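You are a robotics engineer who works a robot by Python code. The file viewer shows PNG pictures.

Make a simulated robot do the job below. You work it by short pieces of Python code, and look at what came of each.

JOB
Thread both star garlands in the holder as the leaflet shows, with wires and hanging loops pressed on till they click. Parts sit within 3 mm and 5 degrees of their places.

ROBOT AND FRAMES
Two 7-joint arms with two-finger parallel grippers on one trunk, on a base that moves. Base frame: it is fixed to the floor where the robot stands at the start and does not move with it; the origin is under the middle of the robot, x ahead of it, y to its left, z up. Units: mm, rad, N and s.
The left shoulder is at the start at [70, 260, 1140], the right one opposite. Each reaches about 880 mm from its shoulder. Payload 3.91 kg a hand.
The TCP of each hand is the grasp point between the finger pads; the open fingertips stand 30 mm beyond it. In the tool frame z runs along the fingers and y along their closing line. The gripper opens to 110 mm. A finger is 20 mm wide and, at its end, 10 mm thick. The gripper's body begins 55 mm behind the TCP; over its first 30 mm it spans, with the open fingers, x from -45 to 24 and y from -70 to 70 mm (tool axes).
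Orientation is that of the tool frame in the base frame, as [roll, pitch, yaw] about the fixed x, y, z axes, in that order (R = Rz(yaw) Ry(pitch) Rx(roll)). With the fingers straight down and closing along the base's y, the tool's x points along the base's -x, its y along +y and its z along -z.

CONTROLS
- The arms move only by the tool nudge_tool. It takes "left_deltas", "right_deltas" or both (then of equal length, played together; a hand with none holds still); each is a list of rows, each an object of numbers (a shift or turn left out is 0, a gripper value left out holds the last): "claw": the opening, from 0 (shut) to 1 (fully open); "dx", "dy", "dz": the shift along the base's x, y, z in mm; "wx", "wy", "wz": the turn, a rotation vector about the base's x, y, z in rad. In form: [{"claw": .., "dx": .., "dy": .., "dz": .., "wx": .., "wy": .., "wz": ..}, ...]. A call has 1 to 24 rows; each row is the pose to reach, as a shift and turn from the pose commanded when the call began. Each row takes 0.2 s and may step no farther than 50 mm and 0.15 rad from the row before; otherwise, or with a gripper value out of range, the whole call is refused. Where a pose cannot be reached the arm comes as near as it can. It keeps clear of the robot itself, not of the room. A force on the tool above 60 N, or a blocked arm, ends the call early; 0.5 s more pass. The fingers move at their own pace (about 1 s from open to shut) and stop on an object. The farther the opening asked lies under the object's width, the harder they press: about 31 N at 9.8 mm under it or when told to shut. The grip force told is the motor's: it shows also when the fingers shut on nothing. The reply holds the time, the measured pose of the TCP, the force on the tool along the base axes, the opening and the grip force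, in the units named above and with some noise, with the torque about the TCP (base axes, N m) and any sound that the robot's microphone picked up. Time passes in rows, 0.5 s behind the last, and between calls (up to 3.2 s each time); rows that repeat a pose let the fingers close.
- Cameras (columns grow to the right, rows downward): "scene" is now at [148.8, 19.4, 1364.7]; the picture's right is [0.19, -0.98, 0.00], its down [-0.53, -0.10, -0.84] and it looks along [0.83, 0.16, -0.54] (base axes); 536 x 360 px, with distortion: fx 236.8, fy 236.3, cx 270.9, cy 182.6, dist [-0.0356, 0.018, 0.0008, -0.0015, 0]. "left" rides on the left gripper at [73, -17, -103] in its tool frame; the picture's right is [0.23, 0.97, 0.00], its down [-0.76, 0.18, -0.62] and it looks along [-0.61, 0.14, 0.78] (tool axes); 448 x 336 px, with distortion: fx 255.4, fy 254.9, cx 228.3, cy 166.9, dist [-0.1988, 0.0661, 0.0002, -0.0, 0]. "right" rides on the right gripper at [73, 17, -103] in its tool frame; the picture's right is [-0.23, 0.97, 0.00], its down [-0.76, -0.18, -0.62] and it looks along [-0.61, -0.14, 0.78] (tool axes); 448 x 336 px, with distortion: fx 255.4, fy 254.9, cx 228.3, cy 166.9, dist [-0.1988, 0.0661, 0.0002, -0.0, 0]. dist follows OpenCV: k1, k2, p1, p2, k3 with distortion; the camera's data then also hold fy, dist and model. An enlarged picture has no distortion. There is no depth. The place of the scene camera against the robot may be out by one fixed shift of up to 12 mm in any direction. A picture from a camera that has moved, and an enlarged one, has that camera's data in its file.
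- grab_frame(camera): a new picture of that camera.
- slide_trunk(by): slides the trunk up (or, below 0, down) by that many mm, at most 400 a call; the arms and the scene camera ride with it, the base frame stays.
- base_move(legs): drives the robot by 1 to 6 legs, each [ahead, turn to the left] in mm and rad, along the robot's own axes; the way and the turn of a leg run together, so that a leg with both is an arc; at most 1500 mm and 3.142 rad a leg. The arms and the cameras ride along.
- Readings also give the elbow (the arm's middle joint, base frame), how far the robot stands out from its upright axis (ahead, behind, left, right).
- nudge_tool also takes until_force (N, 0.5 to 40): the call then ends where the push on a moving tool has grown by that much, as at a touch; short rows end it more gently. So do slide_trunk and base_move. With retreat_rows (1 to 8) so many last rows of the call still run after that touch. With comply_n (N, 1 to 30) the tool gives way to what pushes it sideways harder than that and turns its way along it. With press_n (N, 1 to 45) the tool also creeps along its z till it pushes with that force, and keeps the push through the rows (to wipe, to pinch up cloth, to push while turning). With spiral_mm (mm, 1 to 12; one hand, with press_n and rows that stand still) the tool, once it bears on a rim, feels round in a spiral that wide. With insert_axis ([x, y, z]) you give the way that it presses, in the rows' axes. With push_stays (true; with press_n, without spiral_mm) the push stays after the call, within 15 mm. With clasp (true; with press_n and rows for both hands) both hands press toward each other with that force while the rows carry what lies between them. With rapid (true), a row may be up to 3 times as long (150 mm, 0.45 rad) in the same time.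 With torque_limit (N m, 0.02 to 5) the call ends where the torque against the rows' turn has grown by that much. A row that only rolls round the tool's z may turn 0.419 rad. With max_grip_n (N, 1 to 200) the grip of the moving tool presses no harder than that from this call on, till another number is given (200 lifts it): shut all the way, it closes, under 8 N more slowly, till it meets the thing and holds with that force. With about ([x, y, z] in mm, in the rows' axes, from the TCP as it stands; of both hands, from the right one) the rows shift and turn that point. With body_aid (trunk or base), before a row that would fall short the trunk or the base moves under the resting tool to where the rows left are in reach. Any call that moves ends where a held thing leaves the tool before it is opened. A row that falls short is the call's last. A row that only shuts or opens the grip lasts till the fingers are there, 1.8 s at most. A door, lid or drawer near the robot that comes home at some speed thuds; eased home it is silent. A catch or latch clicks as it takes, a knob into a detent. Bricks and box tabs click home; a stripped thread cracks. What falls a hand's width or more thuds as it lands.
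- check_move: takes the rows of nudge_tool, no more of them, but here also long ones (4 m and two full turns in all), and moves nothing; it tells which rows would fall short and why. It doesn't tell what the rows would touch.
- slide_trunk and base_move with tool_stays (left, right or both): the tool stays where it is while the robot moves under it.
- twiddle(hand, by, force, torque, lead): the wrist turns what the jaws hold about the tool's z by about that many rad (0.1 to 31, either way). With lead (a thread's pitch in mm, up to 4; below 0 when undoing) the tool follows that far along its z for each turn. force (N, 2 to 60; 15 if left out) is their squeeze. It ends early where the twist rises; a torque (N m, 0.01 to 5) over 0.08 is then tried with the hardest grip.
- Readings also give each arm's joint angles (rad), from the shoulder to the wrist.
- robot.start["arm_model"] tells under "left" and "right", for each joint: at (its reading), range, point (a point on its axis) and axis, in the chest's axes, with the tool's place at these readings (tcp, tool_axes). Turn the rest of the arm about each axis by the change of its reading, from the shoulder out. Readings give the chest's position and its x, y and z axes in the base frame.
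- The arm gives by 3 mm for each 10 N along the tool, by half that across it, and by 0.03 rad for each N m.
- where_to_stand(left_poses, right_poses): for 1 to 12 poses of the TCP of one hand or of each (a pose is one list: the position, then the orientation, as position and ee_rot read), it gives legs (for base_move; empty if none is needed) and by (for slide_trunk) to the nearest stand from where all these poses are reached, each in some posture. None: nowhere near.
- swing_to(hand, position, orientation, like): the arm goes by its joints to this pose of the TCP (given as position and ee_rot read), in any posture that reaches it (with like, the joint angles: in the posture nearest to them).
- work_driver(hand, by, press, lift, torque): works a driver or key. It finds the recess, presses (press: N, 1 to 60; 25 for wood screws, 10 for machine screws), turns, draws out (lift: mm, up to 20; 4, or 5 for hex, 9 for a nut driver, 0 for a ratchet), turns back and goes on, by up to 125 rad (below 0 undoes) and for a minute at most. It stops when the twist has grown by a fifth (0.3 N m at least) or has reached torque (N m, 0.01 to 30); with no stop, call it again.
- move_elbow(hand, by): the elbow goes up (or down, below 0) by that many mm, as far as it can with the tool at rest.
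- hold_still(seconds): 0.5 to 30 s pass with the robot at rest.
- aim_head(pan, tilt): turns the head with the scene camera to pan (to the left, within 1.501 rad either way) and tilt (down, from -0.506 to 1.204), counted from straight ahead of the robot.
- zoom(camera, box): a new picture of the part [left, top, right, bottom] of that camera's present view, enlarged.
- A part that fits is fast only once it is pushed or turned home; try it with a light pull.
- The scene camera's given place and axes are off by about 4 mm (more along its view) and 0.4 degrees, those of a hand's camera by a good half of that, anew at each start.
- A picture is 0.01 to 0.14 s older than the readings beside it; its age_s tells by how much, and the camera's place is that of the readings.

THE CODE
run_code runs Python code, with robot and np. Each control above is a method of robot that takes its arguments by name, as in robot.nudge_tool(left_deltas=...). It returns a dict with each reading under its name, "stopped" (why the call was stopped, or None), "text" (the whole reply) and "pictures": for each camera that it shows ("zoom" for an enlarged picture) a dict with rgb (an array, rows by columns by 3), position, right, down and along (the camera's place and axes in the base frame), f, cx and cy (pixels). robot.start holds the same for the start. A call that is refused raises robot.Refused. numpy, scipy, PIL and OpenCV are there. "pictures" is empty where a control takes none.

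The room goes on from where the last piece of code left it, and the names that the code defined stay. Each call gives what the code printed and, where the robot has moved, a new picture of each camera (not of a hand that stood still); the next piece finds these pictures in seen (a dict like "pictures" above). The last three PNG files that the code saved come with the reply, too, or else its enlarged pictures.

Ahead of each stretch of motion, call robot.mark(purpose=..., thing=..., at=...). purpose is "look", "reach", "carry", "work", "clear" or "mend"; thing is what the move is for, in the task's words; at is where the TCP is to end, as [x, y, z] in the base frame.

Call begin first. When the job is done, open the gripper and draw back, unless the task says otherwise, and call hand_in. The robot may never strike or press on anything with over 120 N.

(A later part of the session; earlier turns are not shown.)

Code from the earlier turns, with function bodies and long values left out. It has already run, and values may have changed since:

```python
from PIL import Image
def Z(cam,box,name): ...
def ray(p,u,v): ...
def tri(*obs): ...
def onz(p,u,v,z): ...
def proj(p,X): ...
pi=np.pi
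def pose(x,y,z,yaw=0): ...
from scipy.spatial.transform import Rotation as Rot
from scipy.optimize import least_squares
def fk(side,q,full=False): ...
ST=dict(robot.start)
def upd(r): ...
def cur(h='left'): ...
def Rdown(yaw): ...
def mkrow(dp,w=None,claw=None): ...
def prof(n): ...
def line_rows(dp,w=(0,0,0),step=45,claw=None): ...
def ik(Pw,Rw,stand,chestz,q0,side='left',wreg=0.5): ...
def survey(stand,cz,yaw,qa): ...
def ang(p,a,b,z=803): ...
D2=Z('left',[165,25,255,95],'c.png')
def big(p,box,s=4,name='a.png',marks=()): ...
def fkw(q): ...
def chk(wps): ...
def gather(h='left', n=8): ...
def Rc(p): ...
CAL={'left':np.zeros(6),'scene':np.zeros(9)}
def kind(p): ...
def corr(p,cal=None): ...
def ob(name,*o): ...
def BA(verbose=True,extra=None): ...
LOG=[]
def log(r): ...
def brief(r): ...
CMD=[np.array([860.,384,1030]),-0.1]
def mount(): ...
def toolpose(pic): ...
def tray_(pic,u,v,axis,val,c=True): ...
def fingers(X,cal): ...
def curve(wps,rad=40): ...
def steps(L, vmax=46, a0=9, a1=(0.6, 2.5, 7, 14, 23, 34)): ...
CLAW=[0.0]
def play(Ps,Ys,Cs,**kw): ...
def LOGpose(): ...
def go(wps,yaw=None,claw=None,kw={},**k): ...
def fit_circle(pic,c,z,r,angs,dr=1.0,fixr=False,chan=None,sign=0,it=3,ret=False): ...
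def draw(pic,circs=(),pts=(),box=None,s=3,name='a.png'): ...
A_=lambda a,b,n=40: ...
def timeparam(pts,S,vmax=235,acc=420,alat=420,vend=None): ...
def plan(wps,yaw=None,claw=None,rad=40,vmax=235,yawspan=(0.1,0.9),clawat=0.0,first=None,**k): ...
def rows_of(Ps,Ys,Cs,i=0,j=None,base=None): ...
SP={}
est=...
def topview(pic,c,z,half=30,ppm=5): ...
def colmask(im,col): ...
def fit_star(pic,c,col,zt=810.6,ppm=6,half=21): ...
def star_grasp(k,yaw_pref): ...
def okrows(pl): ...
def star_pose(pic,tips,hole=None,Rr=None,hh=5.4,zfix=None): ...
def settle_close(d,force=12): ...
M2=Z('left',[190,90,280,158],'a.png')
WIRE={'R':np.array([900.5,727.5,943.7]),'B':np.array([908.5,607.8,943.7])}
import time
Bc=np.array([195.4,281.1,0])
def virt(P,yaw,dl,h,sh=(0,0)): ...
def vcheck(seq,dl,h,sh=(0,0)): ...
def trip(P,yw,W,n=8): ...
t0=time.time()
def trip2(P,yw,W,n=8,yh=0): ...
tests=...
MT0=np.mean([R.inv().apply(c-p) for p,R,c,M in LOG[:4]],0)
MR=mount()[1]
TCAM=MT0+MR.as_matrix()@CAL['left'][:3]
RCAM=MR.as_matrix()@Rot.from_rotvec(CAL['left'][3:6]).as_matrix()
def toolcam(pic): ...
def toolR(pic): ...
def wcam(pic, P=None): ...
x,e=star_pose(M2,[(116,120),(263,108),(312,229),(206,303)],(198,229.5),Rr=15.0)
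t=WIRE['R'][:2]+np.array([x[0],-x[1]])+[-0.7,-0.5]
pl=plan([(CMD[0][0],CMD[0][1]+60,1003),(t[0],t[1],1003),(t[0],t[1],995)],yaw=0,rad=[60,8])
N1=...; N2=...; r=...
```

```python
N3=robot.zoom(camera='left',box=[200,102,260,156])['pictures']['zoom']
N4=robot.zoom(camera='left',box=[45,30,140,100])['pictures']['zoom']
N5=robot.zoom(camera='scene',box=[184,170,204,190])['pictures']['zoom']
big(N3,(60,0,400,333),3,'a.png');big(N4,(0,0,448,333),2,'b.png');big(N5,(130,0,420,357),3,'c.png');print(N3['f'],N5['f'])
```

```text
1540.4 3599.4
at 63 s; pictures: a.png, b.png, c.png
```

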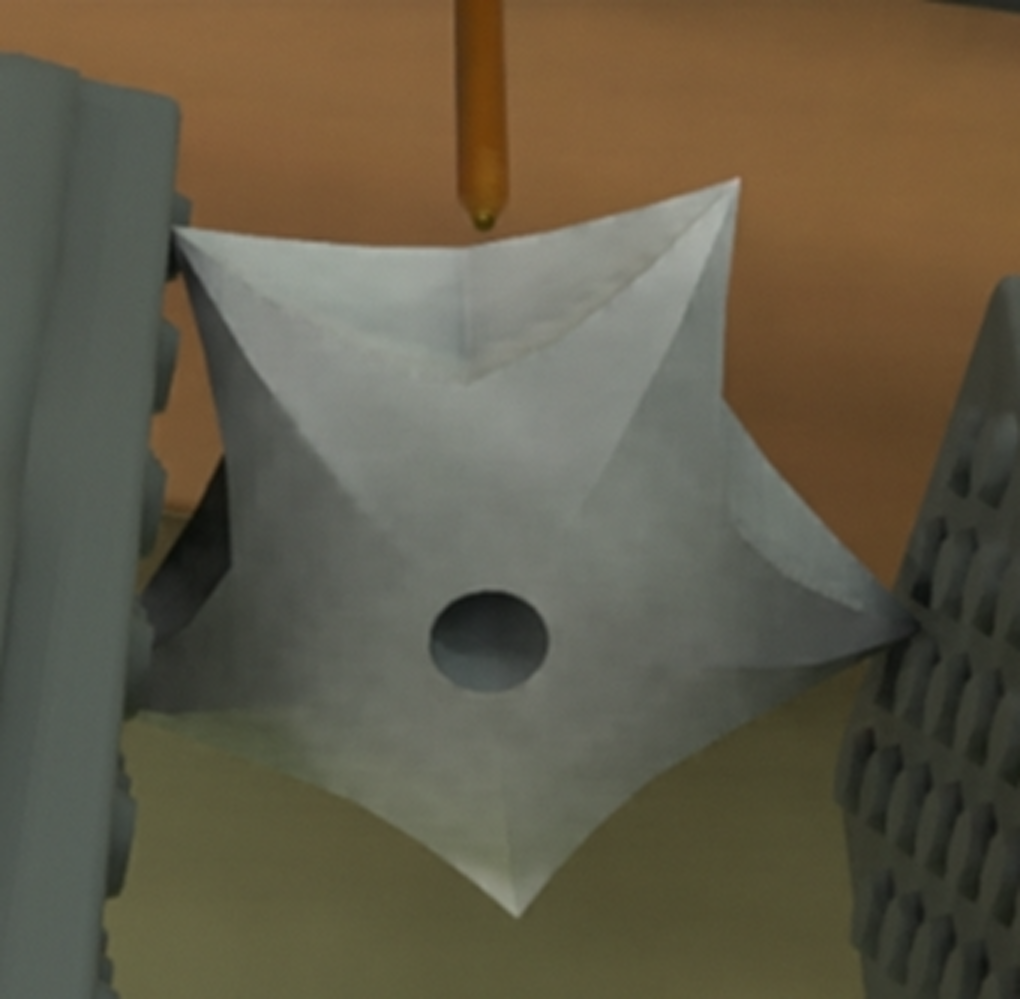

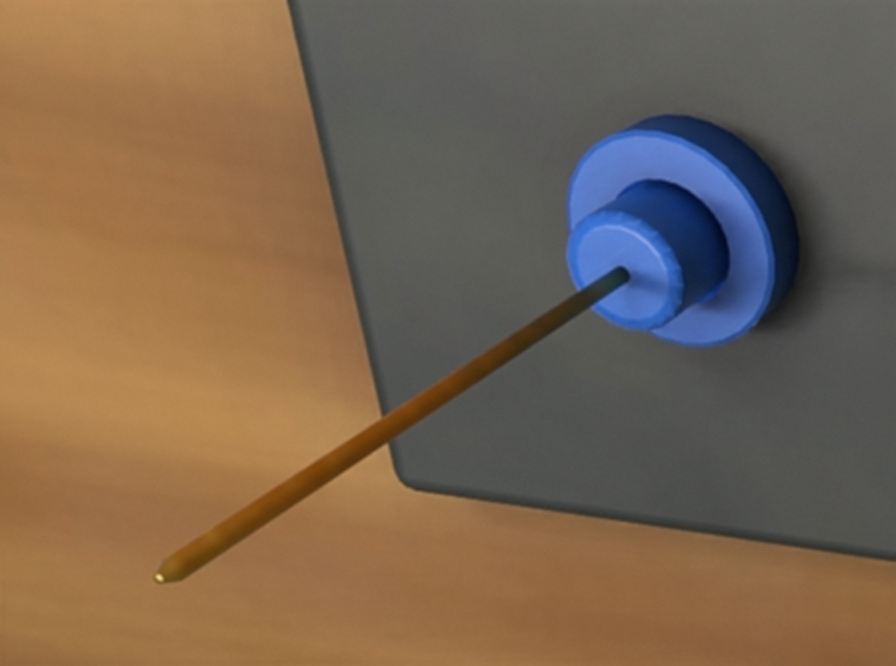

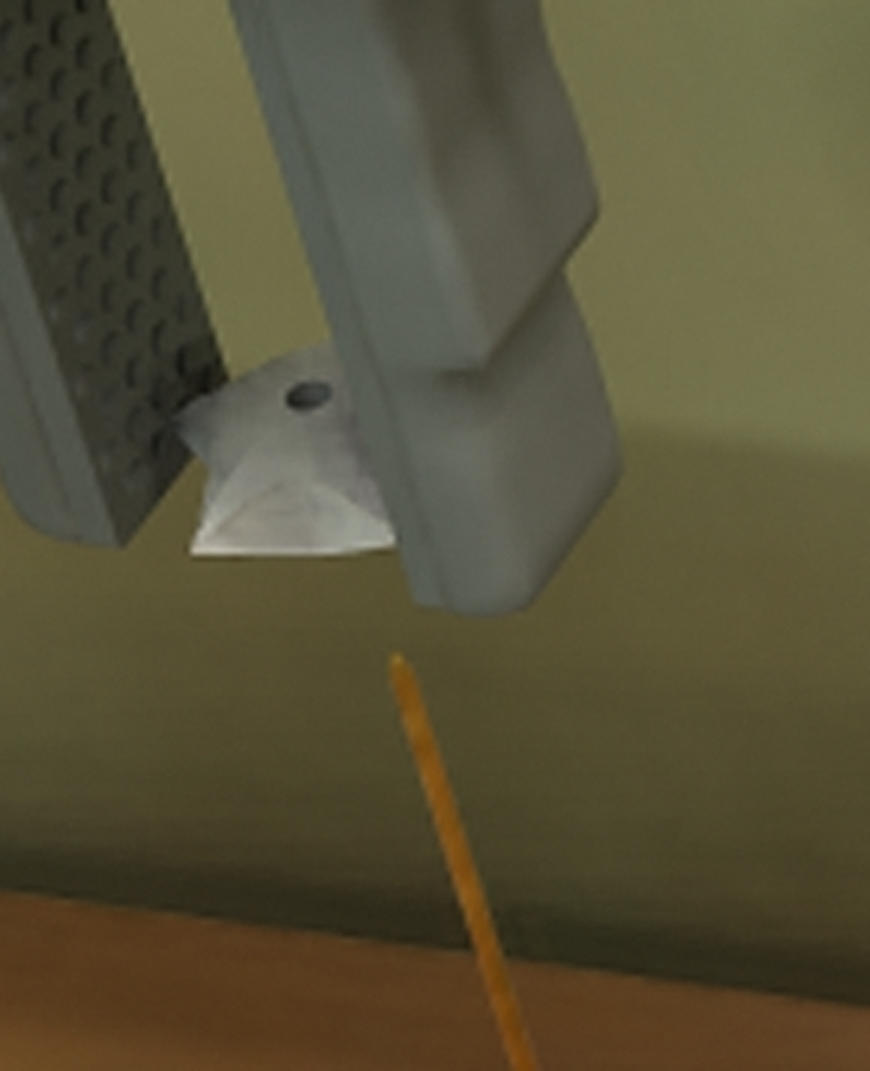

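```python
def unb(uv,box,s): return ((uv[0]+.5)/s-.5+box[0],(uv[1]+.5)/s-.5+box[1])
def star6(pic,tips,hole,Rr=15.0,hh=5.96,zprior=None):
    tc=toolcam(pic);tips=np.array(tips,float)
    W=np.array([onz(tc,u,v,25.5) for u,v in tips]);c=onz(tc,*hole,19.5);an=np.arctan2(W[:,1]-c[1],W[:,0]-c[0]);a0=np.angle(np.exp(5j*an).sum())/5
    ks=np.round((an-a0)/(2*pi/5))
    def f(x):
        R=Rot.from_rotvec([x[4],x[5],0]);an=x[3]+ks*2*pi/5
        X=x[:3]+R.apply(np.c_[Rr*np.cos(an),Rr*np.sin(an),np.zeros(len(an))])
        return np.r_[(proj(tc,X)-tips).ravel(),2*(proj(tc,x[:3]+R.apply([0,0,-hh]))-hole),[(x[2]-zprior)/0.7] if zprior else []]
    s=least_squares(f,[c[0],c[1],25.5,a0,0,0]);x=s.x;R=Rot.from_rotvec([x[4],x[5],0])
    return dict(c=x[:3],tilt=np.degrees(x[4:6]),top=x[:3]+R.apply([0,0,-hh]),bot=x[:3]+R.apply([0,0,hh]),err=np.abs(s.fun).max())
b3=(60,0);U=lambda uv:unb(uv,b3,3)
s1=star6(N3,[U(p) for p in ((173,226),(741,177),(922,627),(517,919))],U((489,641)));print(s1)
print(star6(M2,[(116,120),(263,108),(312,229),(206,303)],(198,229.5)))
w3=wcam(N3);P=np.array(ST['left_position']);R=toolR(N3)
tipuv=U((484,219));print('tipR hand',onz(w3,*tipuv,943.7),'rootR',onz(wcam(N2),218,188,845.4))
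print('tipB hand',onz(wcam(N4),*unb((159,578),(0,0),2),943.7),'rootB',onz(wcam(N4),*unb((622,274),(0,0),2),845.4))
c5=corr(N5);V=lambda uv:unb(uv,(130,0),3)
print('tri tip',tri((w3,*tipuv),(c5,*V((397,657)))),'tri hole',tri((w3,*U((489,641))),(c5,*V((309,396)))),'hole by hand',P+R.apply(s1['top']))
print('tri rootR',tri((wcam(N2),218,188),(corr(N1),291,237)),'tri tipB',tri((wcam(N4),*unb((159,578),(0,0),2)),(corr(N1),483,130)),'rootB',tri((wcam(N4),*unb((622,274),(0,0),2)),(corr(N1),509.5,267)))
hc=fit_circle(toolcam(N3),s1['top'],s1['top'][2],1.9,A_(0,360),dr=0.6);print('hole',hc)
```

```text
{'c': array([-0.78, -1.39, 25.37]), 'tilt': array([ 1.33, -0.3 ]), 'top': array([-0.75, -1.25, 19.41]), 'bot': array([-0.81, -1.53, 31.32]), 'err': np.float64(0.8328582851700759)}
{'c': array([-1.03, -1.27, 25.64]), 'tilt': array([ 0.  , -1.01]), 'top': array([-0.93, -1.27, 19.68]), 'bot': array([-1.13, -1.27, 31.6 ]), 'err': np.float64(1.1428830552871432)}
tipR hand [899.83 728.24 943.7 ] rootR [899.36 728.31 845.4 ]
tipB hand [907.57 608.19 943.7 ] rootB [907.26 608.93 845.4 ]
tri tip (array([900.34, 727.53, 944.82]), [1.14, 1.14]) tri hole (array([899.48, 727.25, 975.28]), [1.1, 1.1]) hole by hand [898.79 727.82 974.49]
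tri rootR (array([899.7 , 727.6 , 846.75]), [0.95, 0.95]) tri tipB (array([908.67, 607.67, 944.01]), [1.16, 1.16]) rootB (array([908.32, 608.26, 845.46]), [1.16, 1.16])
hole (array([-0.81, -1.28, 19.41]), np.float64(1.8784789227446055), 0.012261555256193102)
at 63 s; pictures: none, as the robot has not moved
```

```python
rR=fit_circle(wcam(N2),(899.4,728.3),829.6,12.9,A_(100,280),dr=1.2,fixr=True,it=4);rB=fit_circle(wcam(N4),(907.3,608.9),829.6,12.9,A_(60,230),dr=1.2,fixr=True,it=4);print(rR,rB)
a=draw(wcam(N2),[rR[:2]],box=(150,90,290,240),s=4,name=None);b=draw(wcam(N4),[rB[:2]],box=(270,40,410,190),s=4,name=None);Image.fromarray(np.hstack([a,b])).save('a.png')
REF=dict(ringR=rR[0].copy(),ringB=rB[0].copy(),tipR=np.array([899.75,728.15,943.7]),tipB=np.array([907.57,608.19,943.7]))
d=np.array([0.95,0.5,-16.5])
rows=[mkrow(d*[min(1,s*2),min(1,s*2),s]) for s in (0.2,0.55,0.85,0.97,1)]
r=log(robot.nudge_tool(left_deltas=rows));CMD[0]=CMD[0]+d;brief(r)
O0=Z('left',[200,102,260,156],'b.png');O1=robot.zoom(camera='left',box=[190,25,270,105])['pictures']['zoom'];O2=Z('scene',[184,172,204,192],'c.png')
rR2=fit_circle(wcam(O1),(899.4,728.3),829.6,12.9,A_(100,280),dr=1.5,fixr=True,it=4);print(rR2,rR2[0]-rR[0])
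P=np.array(r['left_position']);R=toolR(O0);print('hole bottom',P+R.apply(s1['bot']),'tip',REF['tipR']+rR2[0]-rR[0])
```

```text
(array([899.29, 728.09, 829.6 ]), 12.9, 0.0380242985140784) (array([906.98, 609.26, 829.6 ]), 12.9, 0.041048594547738126)
t 63.8 pos [900.9, 730.1, 977.4] rot [3.138, 0.003, 3.14] F [0.7, -0.2, 0.0] T [-0.02, 0.03, -0.01] w 25.4 gf 11.1 stopped None
   q [1.443, 1.58, -1.997, 1.07, -1.073, 0.251, 1.831] elbow [681.6, 706.5, 1345.2] chest [197.0, 280.0, 1358.5]
b.png (333, 448, 3) {'position': array([ 827.9,  711.7, 1082.9]), 'right': array([-0.23,  0.97,  0.  ]), 'down': array([0.76, 0.17, 0.63]), 'along': array([ 0.61,  0.15, -0.78]), 'f': 1540.4, 'cx': 213.4, 'cy': 398.7, 'age_s': 0.029}
c.png (357, 536, 3) {'position': array([ 324.9,  270.6, 1565.7]), 'right': array([ 0.24, -0.97,  0.  ]), 'down': array([-0.66, -0.17, -0.73]), 'along': array([ 0.71,  0.18, -0.68]), 'f': 3599.4, 'cx': 1439.4, 'cy': 188.1, 'age_s': 0.04}
(array([900.72, 729.24, 829.6 ]), 12.9, 0.03503233965765595) [1.44 1.15 0.  ]
hole bottom [901.77 728.74 946.07] tip [901.19 729.3  943.7 ]
at 64 s; pictures: scene, left, a.png, b.png, c.png
```

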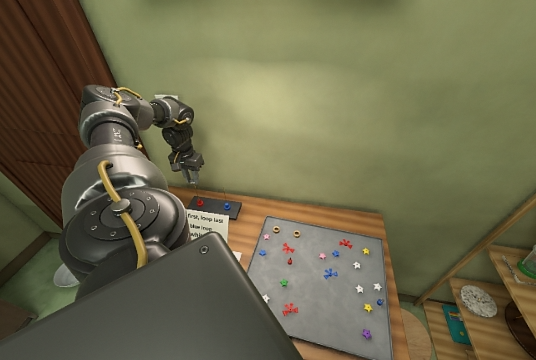

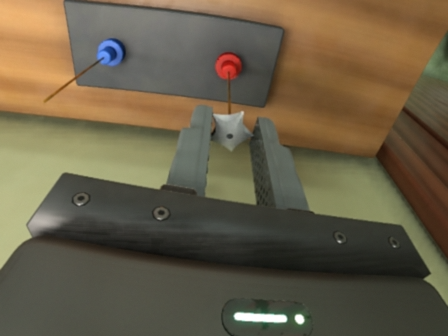

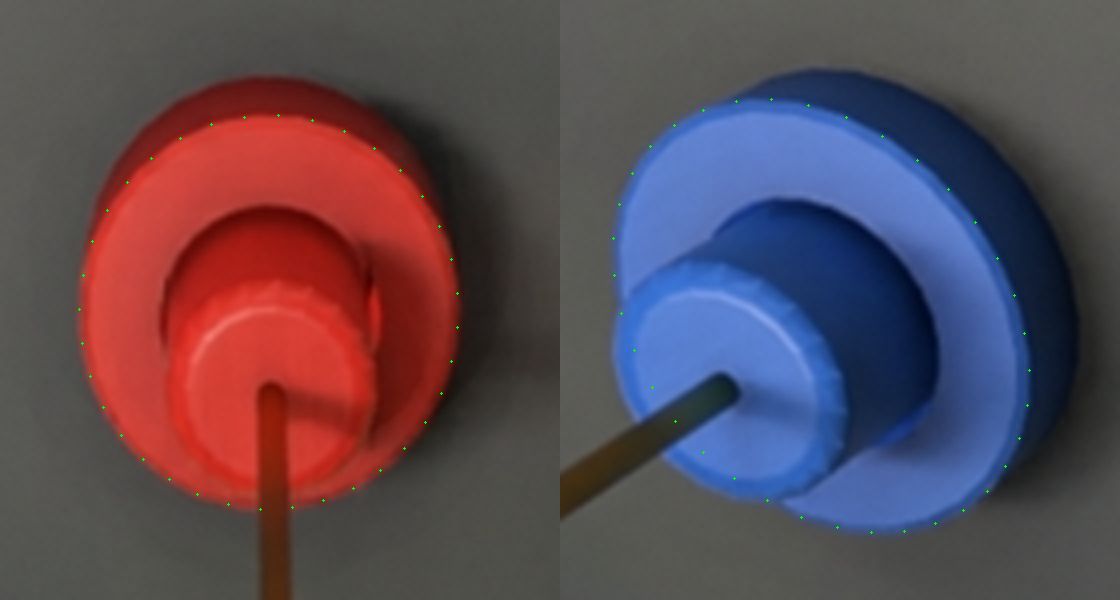

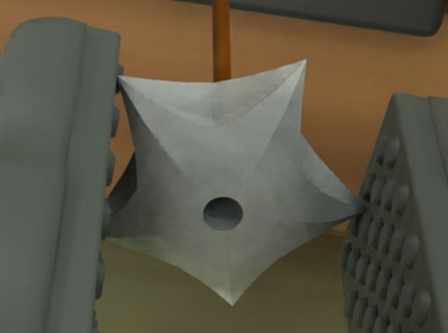

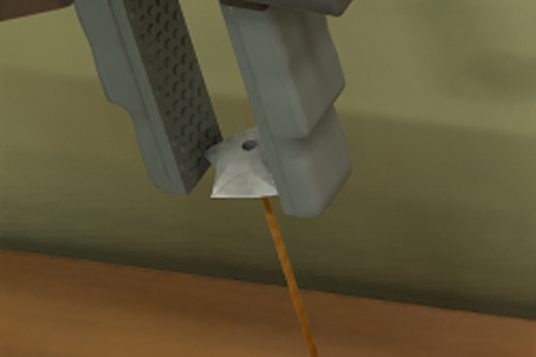

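```python
robot.mark(purpose='work',thing='thread white star 1 on the red wire',at=[900,729,896])
def thread(off,depth,force=3):
    off=np.r_[off[:2],0]
    zs=[0.3,1.0,2.2,3.8,6,9,13]+list(np.linspace(13,depth,max(2,int((depth-13)/5)+1))[1:])
    zs=[z for z in zs if z<=depth+1e-6][:24]
    rows=[mkrow(off*min(1,(i+1)/1.5)+[0,0,-z]) for i,z in enumerate(zs)]
    r=log(robot.nudge_tool(left_deltas=rows,until_force=force));brief(r)
    if r['stopped']: CMD[0]=np.r_[(CMD[0]+off)[:2],r['left_position'][2]]
    else: CMD[0]=CMD[0]+off+[0,0,-zs[-1]]
    print('   cmd',CMD[0]);return r
r=thread(np.array([-0.55,0.55]),81)
O3=Z('left',[190,85,280,175],'a.png');O4=Z('scene',[178,180,218,212],'b.png')
```

```text
t 68.4 pos [898.7, 730.9, 898.1] rot [3.138, 0.003, 3.14] F [-0.4, -0.7, 0.3] T [0.0, -0.01, -0.02] w 25.4 gf 10.7 stopped None
   q [1.141, 1.435, -2.115, 0.977, -0.667, 0.422, 2.044] elbow [710.0, 673.3, 1310.3] chest [197.2, 280.2, 1358.5]
   cmd [899.46 729.41 897.5 ]
a.png (333, 448, 3) {'position': array([ 826.8,  711.9, 1002.5]), 'right': array([-0.22,  0.97,  0.  ]), 'down': array([0.76, 0.17, 0.63]), 'along': array([ 0.61,  0.14, -0.78]), 'f': 916.6, 'cx': 198.9, 'cy': 303.2, 'age_s': 0.042}
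b.png (357, 536, 3) {'position': array([ 325.2,  270.8, 1565.6]), 'right': array([ 0.24, -0.97,  0.  ]), 'down': array([-0.66, -0.17, -0.73]), 'along': array([ 0.71,  0.18, -0.68]), 'f': 2624.6, 'cx': 1077.5, 'cy': 29.6, 'age_s': 0.02}
at 68 s; pictures: scene, left, a.png, b.png
```

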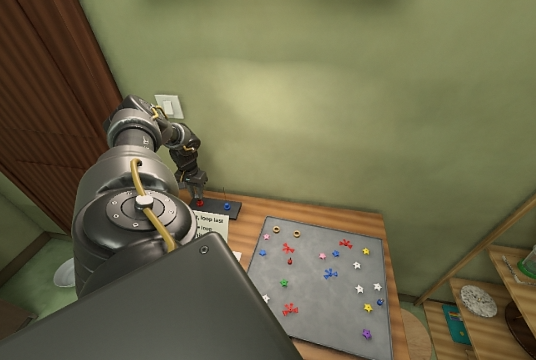

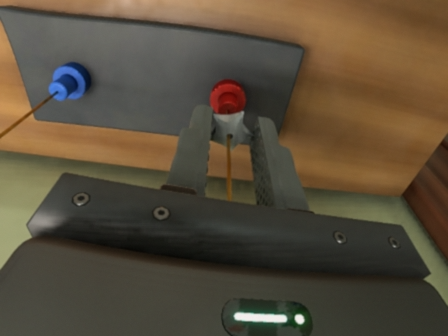

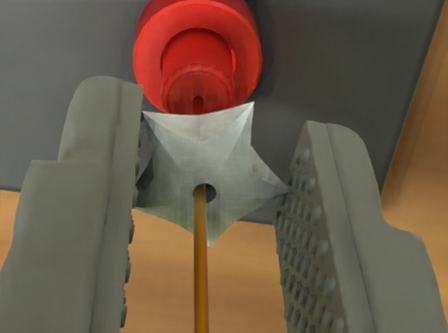

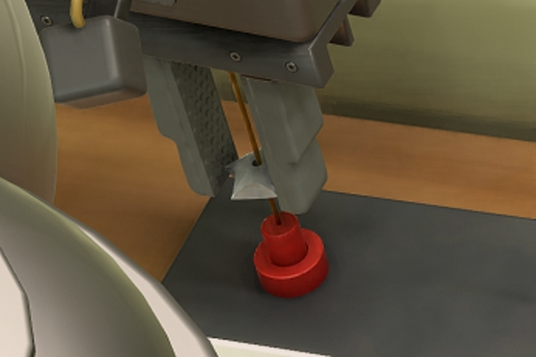

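```python
ZG=836.2
def release(claw):
    r=log(robot.nudge_tool(left_deltas=[mkrow([0,0,0],claw=claw)]));CLAW[0]=claw;return r
def reach_plan(g,yw,zend,ztop=998,via=None,claw=None,zlow=895,yawspan=(0.2,0.85),**k):
    p=CMD[0];via=via if via is not None else [(p[0]-8-(0.1*(p[0]-g[0])),540,ztop)] if p[1]>650 else []
    wps=[(p[0],p[1],ztop)]+list(via)+[(g[0],g[1],zlow),(g[0],g[1],zend)]
    return plan(wps,yaw=yw,claw=claw,clawat=0.35,rad=[22]+[70]*len(via)+[30],vmax=245,acc=520,alat=520,yawspan=yawspan,**k)
g,yw,s=star_grasp('white4',-0.6);print(g,yw,s)
pl=reach_plan(g,yw,ZG+4);print(len(pl[0]));print(np.c_[pl[0],pl[1]].round(1))
if okrows(pl) and len(pl[0])<=24:
    robot.mark(purpose='clear',thing='white star 1',at=[float(x) for x in CMD[0]])
    r=release(0.38);brief(r)
    O5=Z('scene',[178,180,218,212],'b.png')
    robot.mark(purpose='reach',thing='white star 2 of the red garland',at=[float(g[0]),float(g[1]),ZG])
    r=play(*pl)
    M0=Z('left',[190,90,280,158],'a.png')
```

```text
[779.3   82.42] -0.6773741868878307 -1
23
[[899.5 729.4 907.9   0. ]
 [899.5 729.4 938.8   0. ]
 [899.5 729.4 975.1   0. ]
 [898.5 720.6 992.9   0. ]
 [895.4 690.7 998.   -0. ]
 [890.4 643.8 998.   -0.1]
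 [885.2 595.4 997.8  -0.1]
 [878.3 547.5 994.2  -0.1]
 [869.9 500.1 987.5  -0.2]
 [860.4 453.4 978.4  -0.2]
 [850.3 407.  968.1  -0.3]
 [840.2 360.6 957.6  -0.3]
 [830.  314.3 947.2  -0.4]
 [819.9 267.9 936.8  -0.4]
 [809.7 221.5 926.3  -0.5]
 [799.6 175.2 915.9  -0.5]
 [789.6 129.3 905.5  -0.6]
 [782.6  97.3 895.8  -0.6]
 [779.5  83.6 874.2  -0.7]
 [779.3  82.4 852.6  -0.7]
 [779.3  82.4 844.3  -0.7]
 [779.3  82.4 841.2  -0.7]
 [779.3  82.4 840.2  -0.7]]
t 68.9 pos [898.9, 730.3, 897.8] rot [3.138, 0.003, 3.14] F [-0.8, 0.6, 0.2] T [0.0, -0.04, 0.05] w 41.4 gf 0.2 stopped None
   q [1.143, 1.435, -2.115, 0.976, -0.668, 0.424, 2.042] elbow [708.0, 674.0, 1309.9] chest [197.0, 280.1, 1358.5]
b.png (357, 536, 3) {'position': array([ 325. ,  270.7, 1565.7]), 'right': array([ 0.24, -0.97,  0.  ]), 'down': array([-0.66, -0.17, -0.73]), 'along': array([ 0.71,  0.18, -0.68]), 'f': 2624.6, 'cx': 1077.5, 'cy': 29.6, 'age_s': 0.037}
t 73.8 pos [777.1, 83.2, 839.6] rot [3.139, 0.002, 2.465] F [0.1, 0.6, -0.7] T [-0.01, -0.02, 0.01] w 41.4 gf 0.0 stopped None
   q [1.255, 0.319, -1.95, 1.068, -1.012, -0.049, 2.395] elbow [740.7, 278.6, 1230.5] chest [197.7, 279.6, 1357.2]
   rows 23 cmd [779.3   82.42 840.2 ] -0.677 tool [779.36  82.66 839.34] [3.1381, 0.0031, 2.4635]
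a.png (333, 448, 3) {'position': array([711.2, 114.4, 944.2]), 'right': array([0.43, 0.9 , 0.  ]), 'down': array([ 0.7 , -0.34,  0.63]), 'along': array([ 0.57, -0.27, -0.78]), 'f': 1209.4, 'cx': 190.9, 'cy': 374.9, 'age_s': 0.029}
at 74 s; pictures: scene, left, b.png, a.png
```

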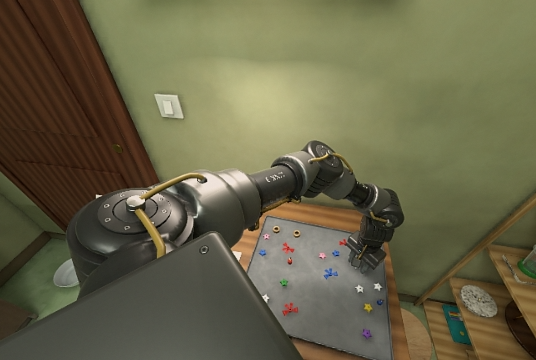

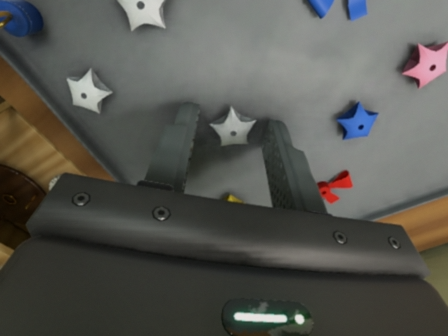

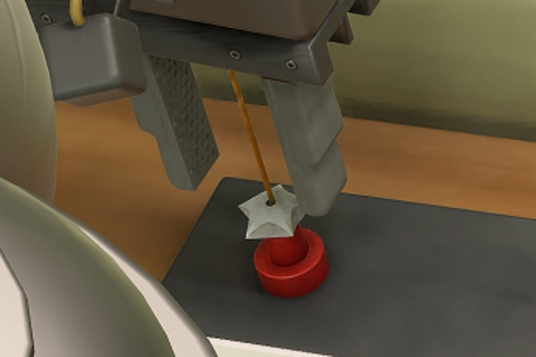

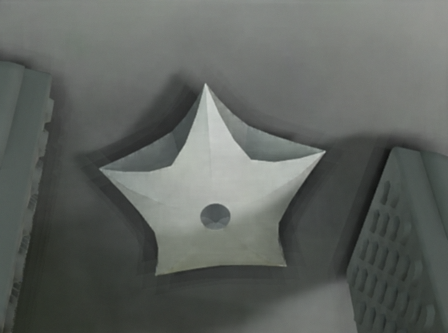

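```python
def star_flat(pic,tips,hole):
    x,e=star_pose(pic,tips,hole,Rr=15.0);return x,e
def grip_star(pic,tips,hole,s,do=True):
    x,e=star_flat(pic,tips,hole);R=toolR(pic)
    ang=(x[3]-s*pi/2+pi/5)%(2*pi/5)-pi/5
    print('star in tool',x[:3],'hh',round(x[5],2),'turn off deg',round(np.degrees(ang),1),'err',round(e,2))
    d=R.apply([x[0],x[1]+s*1.41,0]);dz=np.clip(x[2]-25.7,1.5,6.5);d[2]=-dz;print('shift',d)
    if do: return settle_close(d)
r=grip_star(M0,[(206,82),(326,151),(287,267),(155,276),(99,169)],(215.5,216.5),s)
M2=Z('left',[200,102,260,156],'a.png')
```

```text
star in tool [-0.98  1.02 29.42] hh 5.91 turn off deg 0.3 err 0.77
shift [ 0.52 -0.91 -3.72]
t 76.0 pos [780.3, 82.8, 837.8] rot [3.138, 0.002, 2.465] F [0.2, 0.1, 0.4] T [0.0, 0.03, -0.01] w 25.6 gf 11.5 stopped None
   q [1.248, 0.311, -1.951, 1.045, -1.009, -0.042, 2.384] elbow [740.9, 277.0, 1229.7] chest [197.7, 279.9, 1357.2]
   tool [779.97  83.13 837.01]
a.png (333, 448, 3) {'position': array([711.9, 114.6, 942. ]), 'right': array([0.43, 0.9 , 0.  ]), 'down': array([ 0.7 , -0.34,  0.62]), 'along': array([ 0.56, -0.27, -0.78]), 'f': 1540.4, 'cx': 213.4, 'cy': 398.7, 'age_s': 0.045}
at 76 s; pictures: scene, left, a.png
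```

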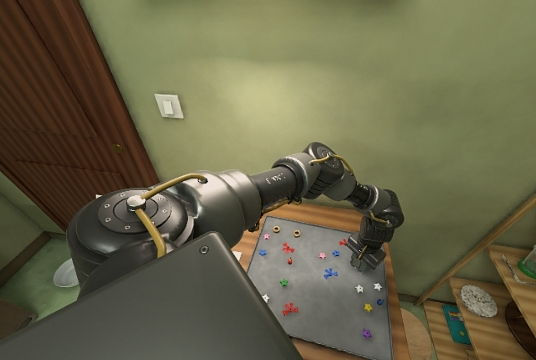

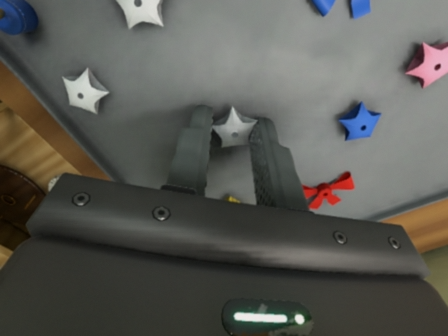

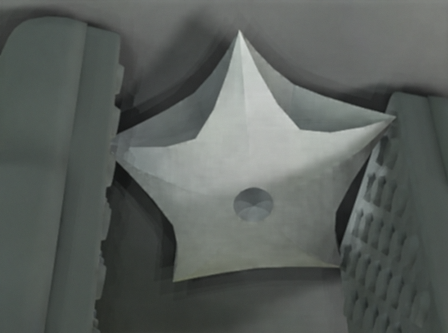

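```python
WC={'R':np.array([900.4,727.8,943.9]),'B':np.array([908.2,607.9,943.9])}
def carry_plan(bot,w,gap=5,yaw=0,zlow=880,ztop=None,yawspan=(0.15,0.8),via=None,**k):
    p=CMD[0];t=WC[w][:2]-Rdown(yaw).apply([bot[0],bot[1],0])[:2];ze=WC[w][2]+bot[2]+gap;ztop=ztop or ze+16
    via=via if via is not None else [(t[0]-8-0.1*(t[0]-p[0]),min(535,t[1]-75),ztop)]
    wps=[(p[0],p[1],zlow)]+list(via)+[(t[0],t[1],ztop),(t[0],t[1],ze)]
    return plan(wps,yaw=yaw,rad=[28]+[60]*len(via)+[14],vmax=245,acc=520,alat=520,yawspan=yawspan,**k)
def zoom_at(cam,X,hw=37,hh=28):
    g=robot.grab_frame(camera=cam)['pictures'][cam];c=wcam(g) if cam=='left' else corr(g)
    u,v=proj(c,X);H,W=g['rgb'].shape[:2];u=int(np.clip(round(u),hw,W-hw));v=int(np.clip(round(v),hh,H-hh))
    return robot.zoom(camera=cam,box=[u-hw,v-hh,u+hw,v+hh])['pictures']['zoom']
def locate(show=True):
    # where the holder lies in the frame of the present TCP reading
    out={};tiles=[];cam=None
    for k in 'RB':
        X=REF['ring'+k];pic=zoom_at('left',X);c=wcam(pic);cam=c['position']
        az=np.degrees(np.arctan2(cam[1]-X[1],cam[0]-X[0]));best=None
        for dx in (-1.5,0,1.5):
          for dy in (-1.5,0,1.5):
            C,r_,e,E=fit_circle(c,X+[dx,dy,0],X[2],12.9,A_(az-85,az+85,50),dr=1.2,fixr=True,it=3,ret=True)
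            n=(np.abs(np.linalg.norm(E-C[:2],axis=1)-12.9)<0.1).sum()
            if best is None or n>best[0]: best=(n,C,e)
        out[k]=best;u,v=proj(c,best[1]).astype(int);l=int(np.clip(u-110,0,448-220));t=int(np.clip(v-110,0,333-220))
        tiles.append(draw(c,[(best[1],12.9)],box=(l,t,l+220,t+220),s=2,name=None))
    a,b=out['R'][1],out['B'][1];sc_=np.linalg.norm(REF['ringR']-REF['ringB'])/np.linalg.norm(a-b)
    a2=cam+(a-cam)*sc_;b2=cam+(b-cam)*sc_
    sh={'R':a2-REF['ringR'],'B':b2-REF['ringB']}
    print('   rings n',out['R'][0],out['B'][0],'shift',sh['R'],sh['B'],'unscaled',a-REF['ringR'],b-REF['ringB'])
    return sh,tiles
def hover_measure(bot,w,top=None):
    sh,tiles=locate();pic=robot.zoom(camera='left',box=[200,102,260,156])['pictures']['zoom']
    P=np.array(ST['left_position']);R=toolR(pic);tip=REF['tip'+w]+sh[w];off=tip-(P+R.apply(bot))
    c=wcam(pic);im=draw(c,pts=[tip-[0,0,z] for z in (0,20,30,40)]+([P+R.apply(top)] if top is not None else []),s=2,name=None)
    Image.fromarray(np.vstack([np.hstack(tiles+[np.zeros((440,16,3),np.uint8)]),im])).save('a.png')
    print('   tip minus hole',off);return off,pic
s2=star6(M2,[(240,29),(398,117),(345,268),(173,283)],(253.5,204));print(s2)
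pl=carry_plan(s2['bot'],'R');print(len(pl[0]))
if okrows(pl) and len(pl[0])<=24:
    robot.mark(purpose='carry',thing='white star 2 onto the red wire',at=[float(x) for x in pl[0][-1]])
    r=play(*pl);off,O0=hover_measure(s2['bot'],'R',s2['top'])
```

```text
{'c': array([ 0.8 ,  1.25, 25.37]), 'tilt': array([ 0.96, -0.49]), 'top': array([ 0.85,  1.35, 19.41]), 'bot': array([ 0.75,  1.14, 31.32]), 'err': np.float64(0.5610107053016691)}
20
t 80.5 pos [901.7, 727.9, 979.9] rot [3.14, 0.002, 3.138] F [0.7, 0.0, 0.0] T [0.02, 0.01, 0.03] w 25.6 gf 11.7 stopped None
   q [1.363, 1.574, -1.916, 1.066, -1.07, 0.257, 1.829] elbow [682.7, 706.8, 1344.4] chest [196.9, 280.5, 1361.9]
   rows 20 cmd [901.15 726.66 980.22] 0.0 tool [901.49 729.45 980.38] [3.1397, 0.0039, 3.1367]
   rings n 49 50 shift [ 1.01  0.21 -0.1 ] [ 0.96  0.21 -0.1 ] unscaled [0.99 0.21 0.  ] [0.93 0.25 0.  ]
   tip minus hole [-0.31 -0.74 -4.97]
at 81 s; pictures: scene, left, a.png
```

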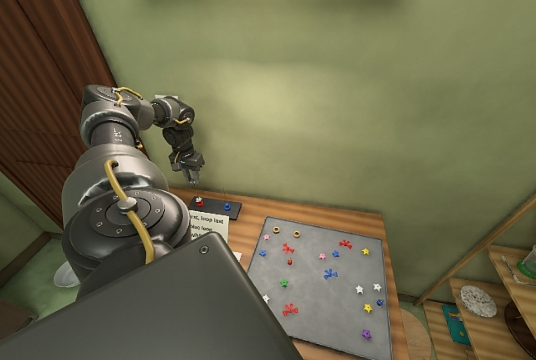

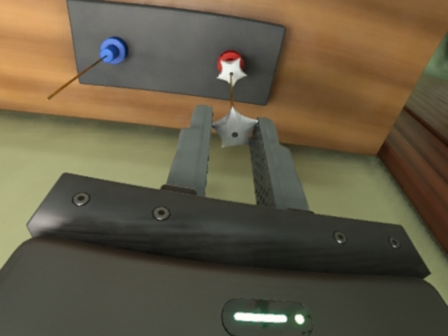

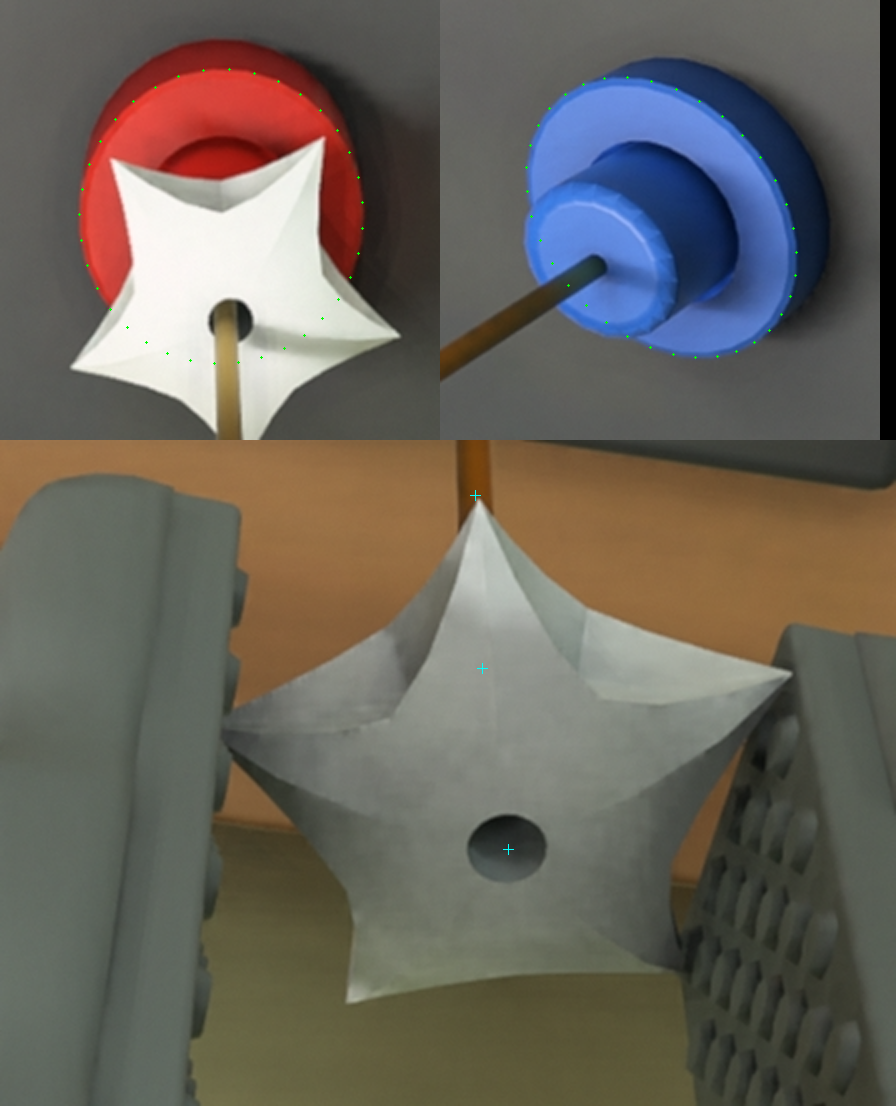

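```python
robot.mark(purpose='work',thing='thread white star 2 on the red wire',at=[901,726,896])
r=thread(off,84)
O3=Z('left',[190,85,280,175],'a.png')
# bow geometry from the earlier pictures
tiles=[]
for k in ('rbow1','rbow2','rbow3','bbow'):
    p_=zoom_at('scene',(est[k][0],est[k][1],810),14,10);SP[k+'b']=p_;tiles.append(p_['rgb'])
Image.fromarray(np.vstack([np.hstack(tiles[:2]),np.hstack(tiles[2:])])).save('b.png')
```

```text
t 85.3 pos [899.3, 727.4, 895.4] rot [3.14, 0.002, 3.136] F [0.9, -0.4, 0.3] T [-0.05, -0.01, -0.01] w 25.6 gf 11.1 stopped None
   q [1.065, 1.422, -2.028, 0.96, -0.677, 0.419, 2.032] elbow [710.3, 672.3, 1308.7] chest [197.0, 280.6, 1361.9]
   cmd [900.84 725.91 896.22]
a.png (333, 448, 3) {'position': array([ 827.5,  709.6, 1000.9]), 'right': array([-0.22,  0.97,  0.  ]), 'down': array([0.76, 0.17, 0.63]), 'along': array([ 0.61,  0.14, -0.78]), 'f': 916.6, 'cx': 198.9, 'cy': 303.2, 'age_s': 0.045}
at 85 s; pictures: scene, left, a.png, b.png
```

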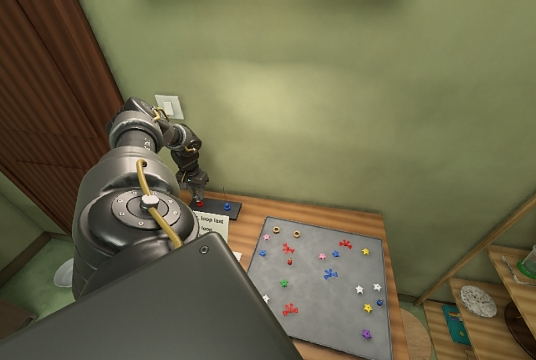

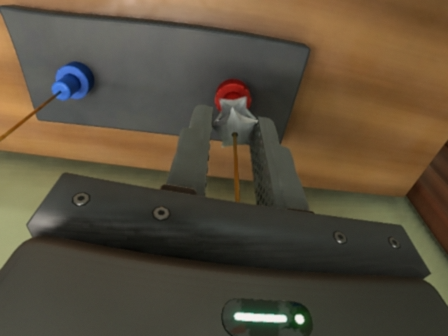

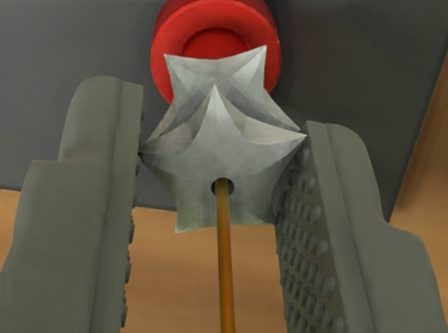

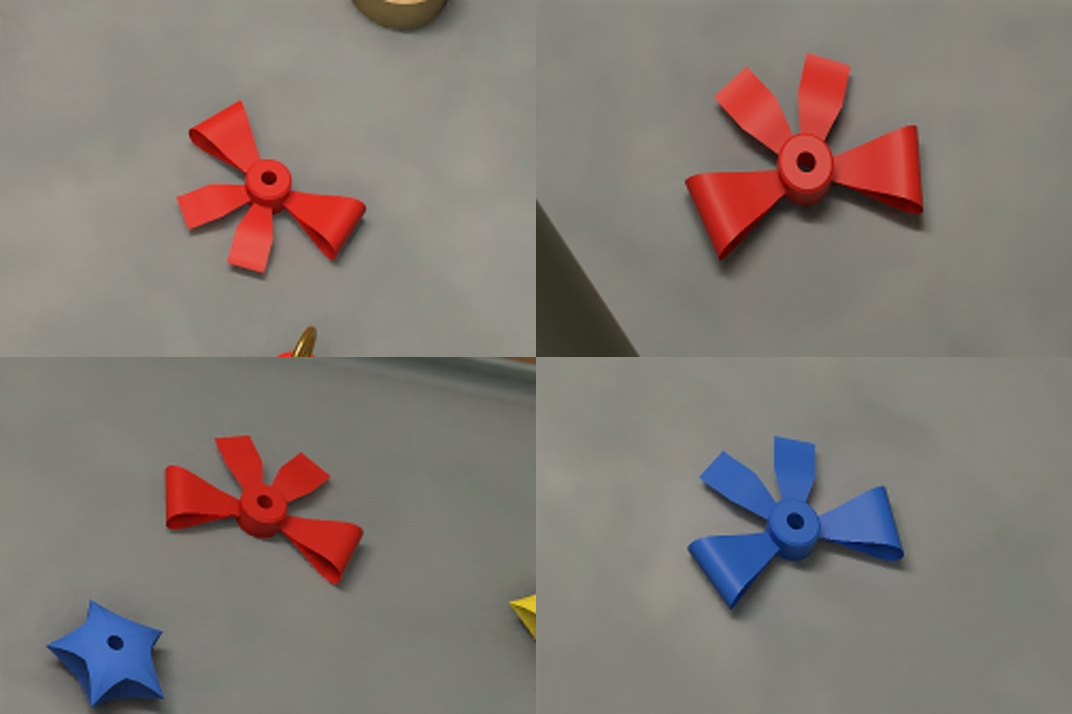

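```python
bp=dict(rbow1=dict(h=(268,177),tA=(189,133),tB=(333,262),fA=(241,100),fB=(366,207),e=[(178,197),(186,230),(228,264),(264,272)]),
 rbow2=dict(h=(806-536,161),tA=(685-536,181),tB=(917-536,126),fA=(721-536,261),fB=(923-536,212),e=[(715-536,98),(748-536,67),(807-536,54),(850-536,66)]),
 rbow3=dict(h=(264,501-357),tA=(166,467-357),tB=(363,527-357),fA=(167,528-357),fB=(339,585-357),e=[(215,439-357),(249,436-357),(301,453-357),(330,477-357)]),
 bbow=dict(h=(795-536,521-357),tA=(688-536,546-357),tB=(884-536,487-357),fA=(731-536,610-357),fB=(904-536,559-357),e=[(700-536,477-357),(724-536,451-357),(775-536,437-357),(815-536,444-357)]))
print('hub top',tri((corr(SP['rbow1b']),268,177),(corr(D2),110,33)),'corner',tri((corr(SP['rbow1b']),241,100),(corr(D2),163,67)),tri((corr(SP['rbow1b']),189,133),(corr(D2),168,27)),tri((corr(SP['rbow1b']),366,207),(corr(D2),64,60)))
BOW={}
for k,b in bp.items():
    c=corr(SP[k+'b']);h=onz(c,*b['h'],812);w={n:onz(c,*b[n],808) for n in('tA','tB','fA','fB')}
    d=(w['tA']-w['tB'])+(w['fA']-w['fB']);yw=np.arctan2(d[1],d[0])-pi/2;Ri=Rot.from_euler('z',-yw)
    print(k,h,'yaw',round(yw,3),{n:Ri.apply(v-h)[:2].round(1).tolist() for n,v in w.items()},[Ri.apply(onz(c,*e,807)-h)[:2].round(1).tolist() for e in b['e']])
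    BOW[k]=(h[:2],yw,(w['tA']+w['tB'])[:2]/2)
```

```text
hub top (array([790.87, 325.87, 812.59]), [0.14, 0.14]) corner (array([812.22, 337.16, 808.48]), [0.42, 0.42]) (array([800.48, 347.23, 808.36]), [0.04, 0.04]) (array([790.63, 302.19, 809.02]), [0.11, 0.11])
rbow1 [791.14 326.03 812.  ] yaw -0.561 {'tA': [-3.2, 23.0], 'tB': [-3.5, -24.5], 'fA': [12.6, 20.7], 'fB': [12.9, -20.1]} [[-17.1, 13.1], [-22.0, 5.6], [-21.2, -7.4], [-16.6, -14.7]]
rbow2 [585.27 278.08 812.  ] yaw 0.461 {'tA': [2.8, 23.6], 'tB': [2.7, -23.8], 'fA': [-12.5, 20.3], 'fB': [-12.5, -20.3]} [[16.6, 13.9], [20.8, 6.0], [20.7, -6.3], [16.7, -14.1]]
rbow3 [858.93 122.04 812.  ] yaw -0.13 {'tA': [3.7, 23.3], 'tB': [4.3, -23.7], 'fA': [-13.2, 20.2], 'fB': [-13.8, -20.5]} [[16.9, 13.4], [20.8, 5.8], [20.6, -6.9], [16.3, -14.5]]
bbow [727.71 168.72 812.  ] yaw 0.528 {'tA': [2.9, 23.4], 'tB': [3.1, -23.9], 'fA': [-12.6, 20.7], 'fB': [-12.8, -20.4]} [[16.9, 13.7], [21.0, 6.0], [20.8, -6.4], [16.8, -14.2]]
at 85 s; pictures: none, as the robot has not moved
```

```python
g,yw,_=BOW['rbow1'];yw=-0.55
pl=reach_plan(g,yw,ZG+4);print(len(pl[0]))
if okrows(pl) and len(pl[0])<=24:
    robot.mark(purpose='clear',thing='white star 2',at=[float(x) for x in CMD[0]])
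    r=release(0.56);brief(r)
    O5=Z('scene',[178,180,218,212],'b.png')
    robot.mark(purpose='reach',thing='red bow 3 of the red garland',at=[float(g[0]),float(g[1]),ZG])
    r=play(*pl)
    M0=Z('left',[170,75,295,168],'a.png');M1=zoom_at('scene',(g[0],g[1],815),18,12);Image.fromarray(M1['rgb']).save('c.png')
```

```text
18
t 86.0 pos [899.4, 727.5, 895.1] rot [3.14, 0.002, 3.136] F [-1.1, 0.0, 0.1] T [-0.02, -0.02, -0.02] w 61.4 gf 0.0 stopped None
   q [1.063, 1.422, -2.028, 0.956, -0.675, 0.421, 2.032] elbow [710.3, 672.3, 1308.7] chest [197.0, 280.6, 1361.9]
b.png (357, 536, 3) {'position': array([ 324.9,  270.6, 1567.9]), 'right': array([ 0.24, -0.97,  0.  ]), 'down': array([-0.66, -0.17, -0.73]), 'along': array([ 0.71,  0.18, -0.68]), 'f': 2624.6, 'cx': 1077.5, 'cy': 29.6, 'age_s': 0.04}
t 89.9 pos [791.9, 327.2, 841.0] rot [-3.14, -0.004, 2.591] F [0.4, 0.9, 0.1] T [-0.01, 0.02, -0.02] w 61.4 gf 0.2 stopped None
   q [1.164, 0.948, -1.911, 1.621, -0.904, -0.262, 2.349] elbow [775.7, 514.4, 1252.8] chest [197.9, 280.2, 1357.2]
   rows 18 cmd [791.14 326.03 840.2 ] -0.55 tool [792.25 328.53 839.02] [-3.1411, -0.0023, 2.5903]
a.png (333, 448, 3) {'position': array([721.4, 351.5, 944.3]), 'right': array([0.32, 0.95, 0.  ]), 'down': array([ 0.74, -0.25,  0.62]), 'along': array([ 0.59, -0.2 , -0.78]), 'f': 875.4, 'cx': 208.5, 'cy': 328.7, 'age_s': 0.028}
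at 90 s; pictures: scene, left, b.png, a.png, c.png
```

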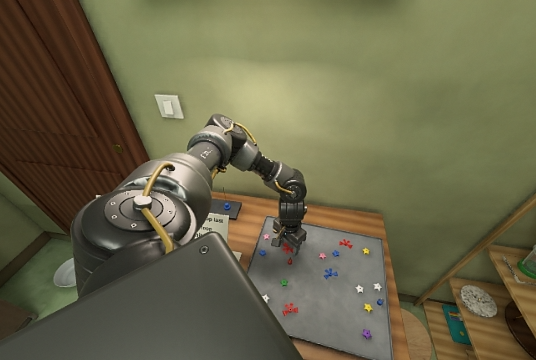

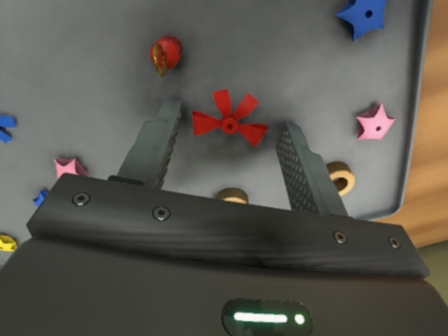

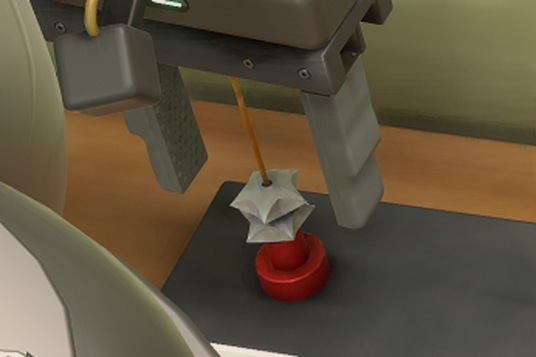

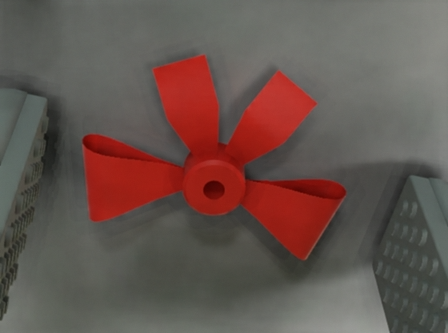

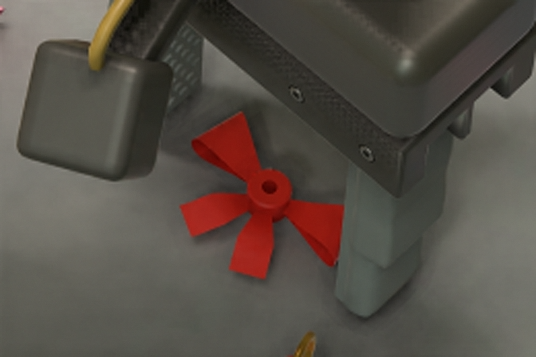

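```python
MB=robot.zoom(camera='left',box=[205,102,255,140])['pictures']['zoom']
tc=toolcam(M0);zt=27.8
h=onz(tc,213.5,190,zt);print('hub',h,[onz(tc,*p,zt+4).round(1).tolist() for p in ((83,143),(346,192),(92,221),(304,260))])
print('hole',fit_circle(toolcam(MB),h,zt,1.9,A_(0,360),dr=0.6))
print('tri',tri((wcam(M0),213.5,190),(corr(M1),269,187)),'TCP',ST['left_position'])
print('tails',[tri((wcam(M0),*a),(corr(M1),*b))[0] for a,b in (((153,69),(265,279)),((206,55),(230,270)),((278,71),(190,239)),((317,104),(180,206)),((304,260),(243,110)),((346,192),(191,144)))])
Image.fromarray(MB['rgb']).save('b.png')
R=toolR(M0);d=R.apply([h[0],h[1],0]);d[2]=-4.5;print(d)
r=settle_close(d)
M2=Z('left',[180,85,285,163],'a.png')
```

```text
hub [ 0.7  -1.57 27.8 ] [[2.4, -24.9, 31.8], [3.3, 22.1, 31.8], [-12.7, -21.2, 31.8], [-12.4, 19.1, 31.8]]
hole (array([ 0.76, -1.52, 27.8 ]), np.float64(1.8752375573937803), 0.01012436930866667)
tri (array([791.41, 325.93, 811.19]), [0.09, 0.09]) TCP [791.9, 327.2, 841.0]
tails [array([769.85, 322.51, 805.25]), array([771.05, 331.4 , 803.65]), array([777.26, 342.33, 803.65]), array([785.54, 346.89, 803.27]), array([813.51, 336.83, 807.45]), array([803.42, 347.81, 803.82])]
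[-1.42 -0.97 -4.5 ]
t 91.9 pos [788.9, 327.5, 835.3] rot [-3.14, -0.004, 2.591] F [-0.4, 0.5, 0.4] T [0.04, 0.0, 0.03] w 46.8 gf 10.5 stopped None
   q [1.154, 0.941, -1.911, 1.613, -0.895, -0.264, 2.347] elbow [775.1, 510.1, 1250.0] chest [197.8, 280.0, 1357.2]
   tool [789.61 326.29 835.11]
a.png (333, 448, 3) {'position': array([718.8, 349.2, 940.4]), 'right': array([ 0.31,  0.95, -0.  ]), 'down': array([ 0.74, -0.25,  0.62]), 'along': array([ 0.59, -0.2 , -0.78]), 'f': 1052.8, 'cx': 205.7, 'cy': 348.7, 'age_s': 0.028}
at 92 s; pictures: scene, left, b.png, a.png
```

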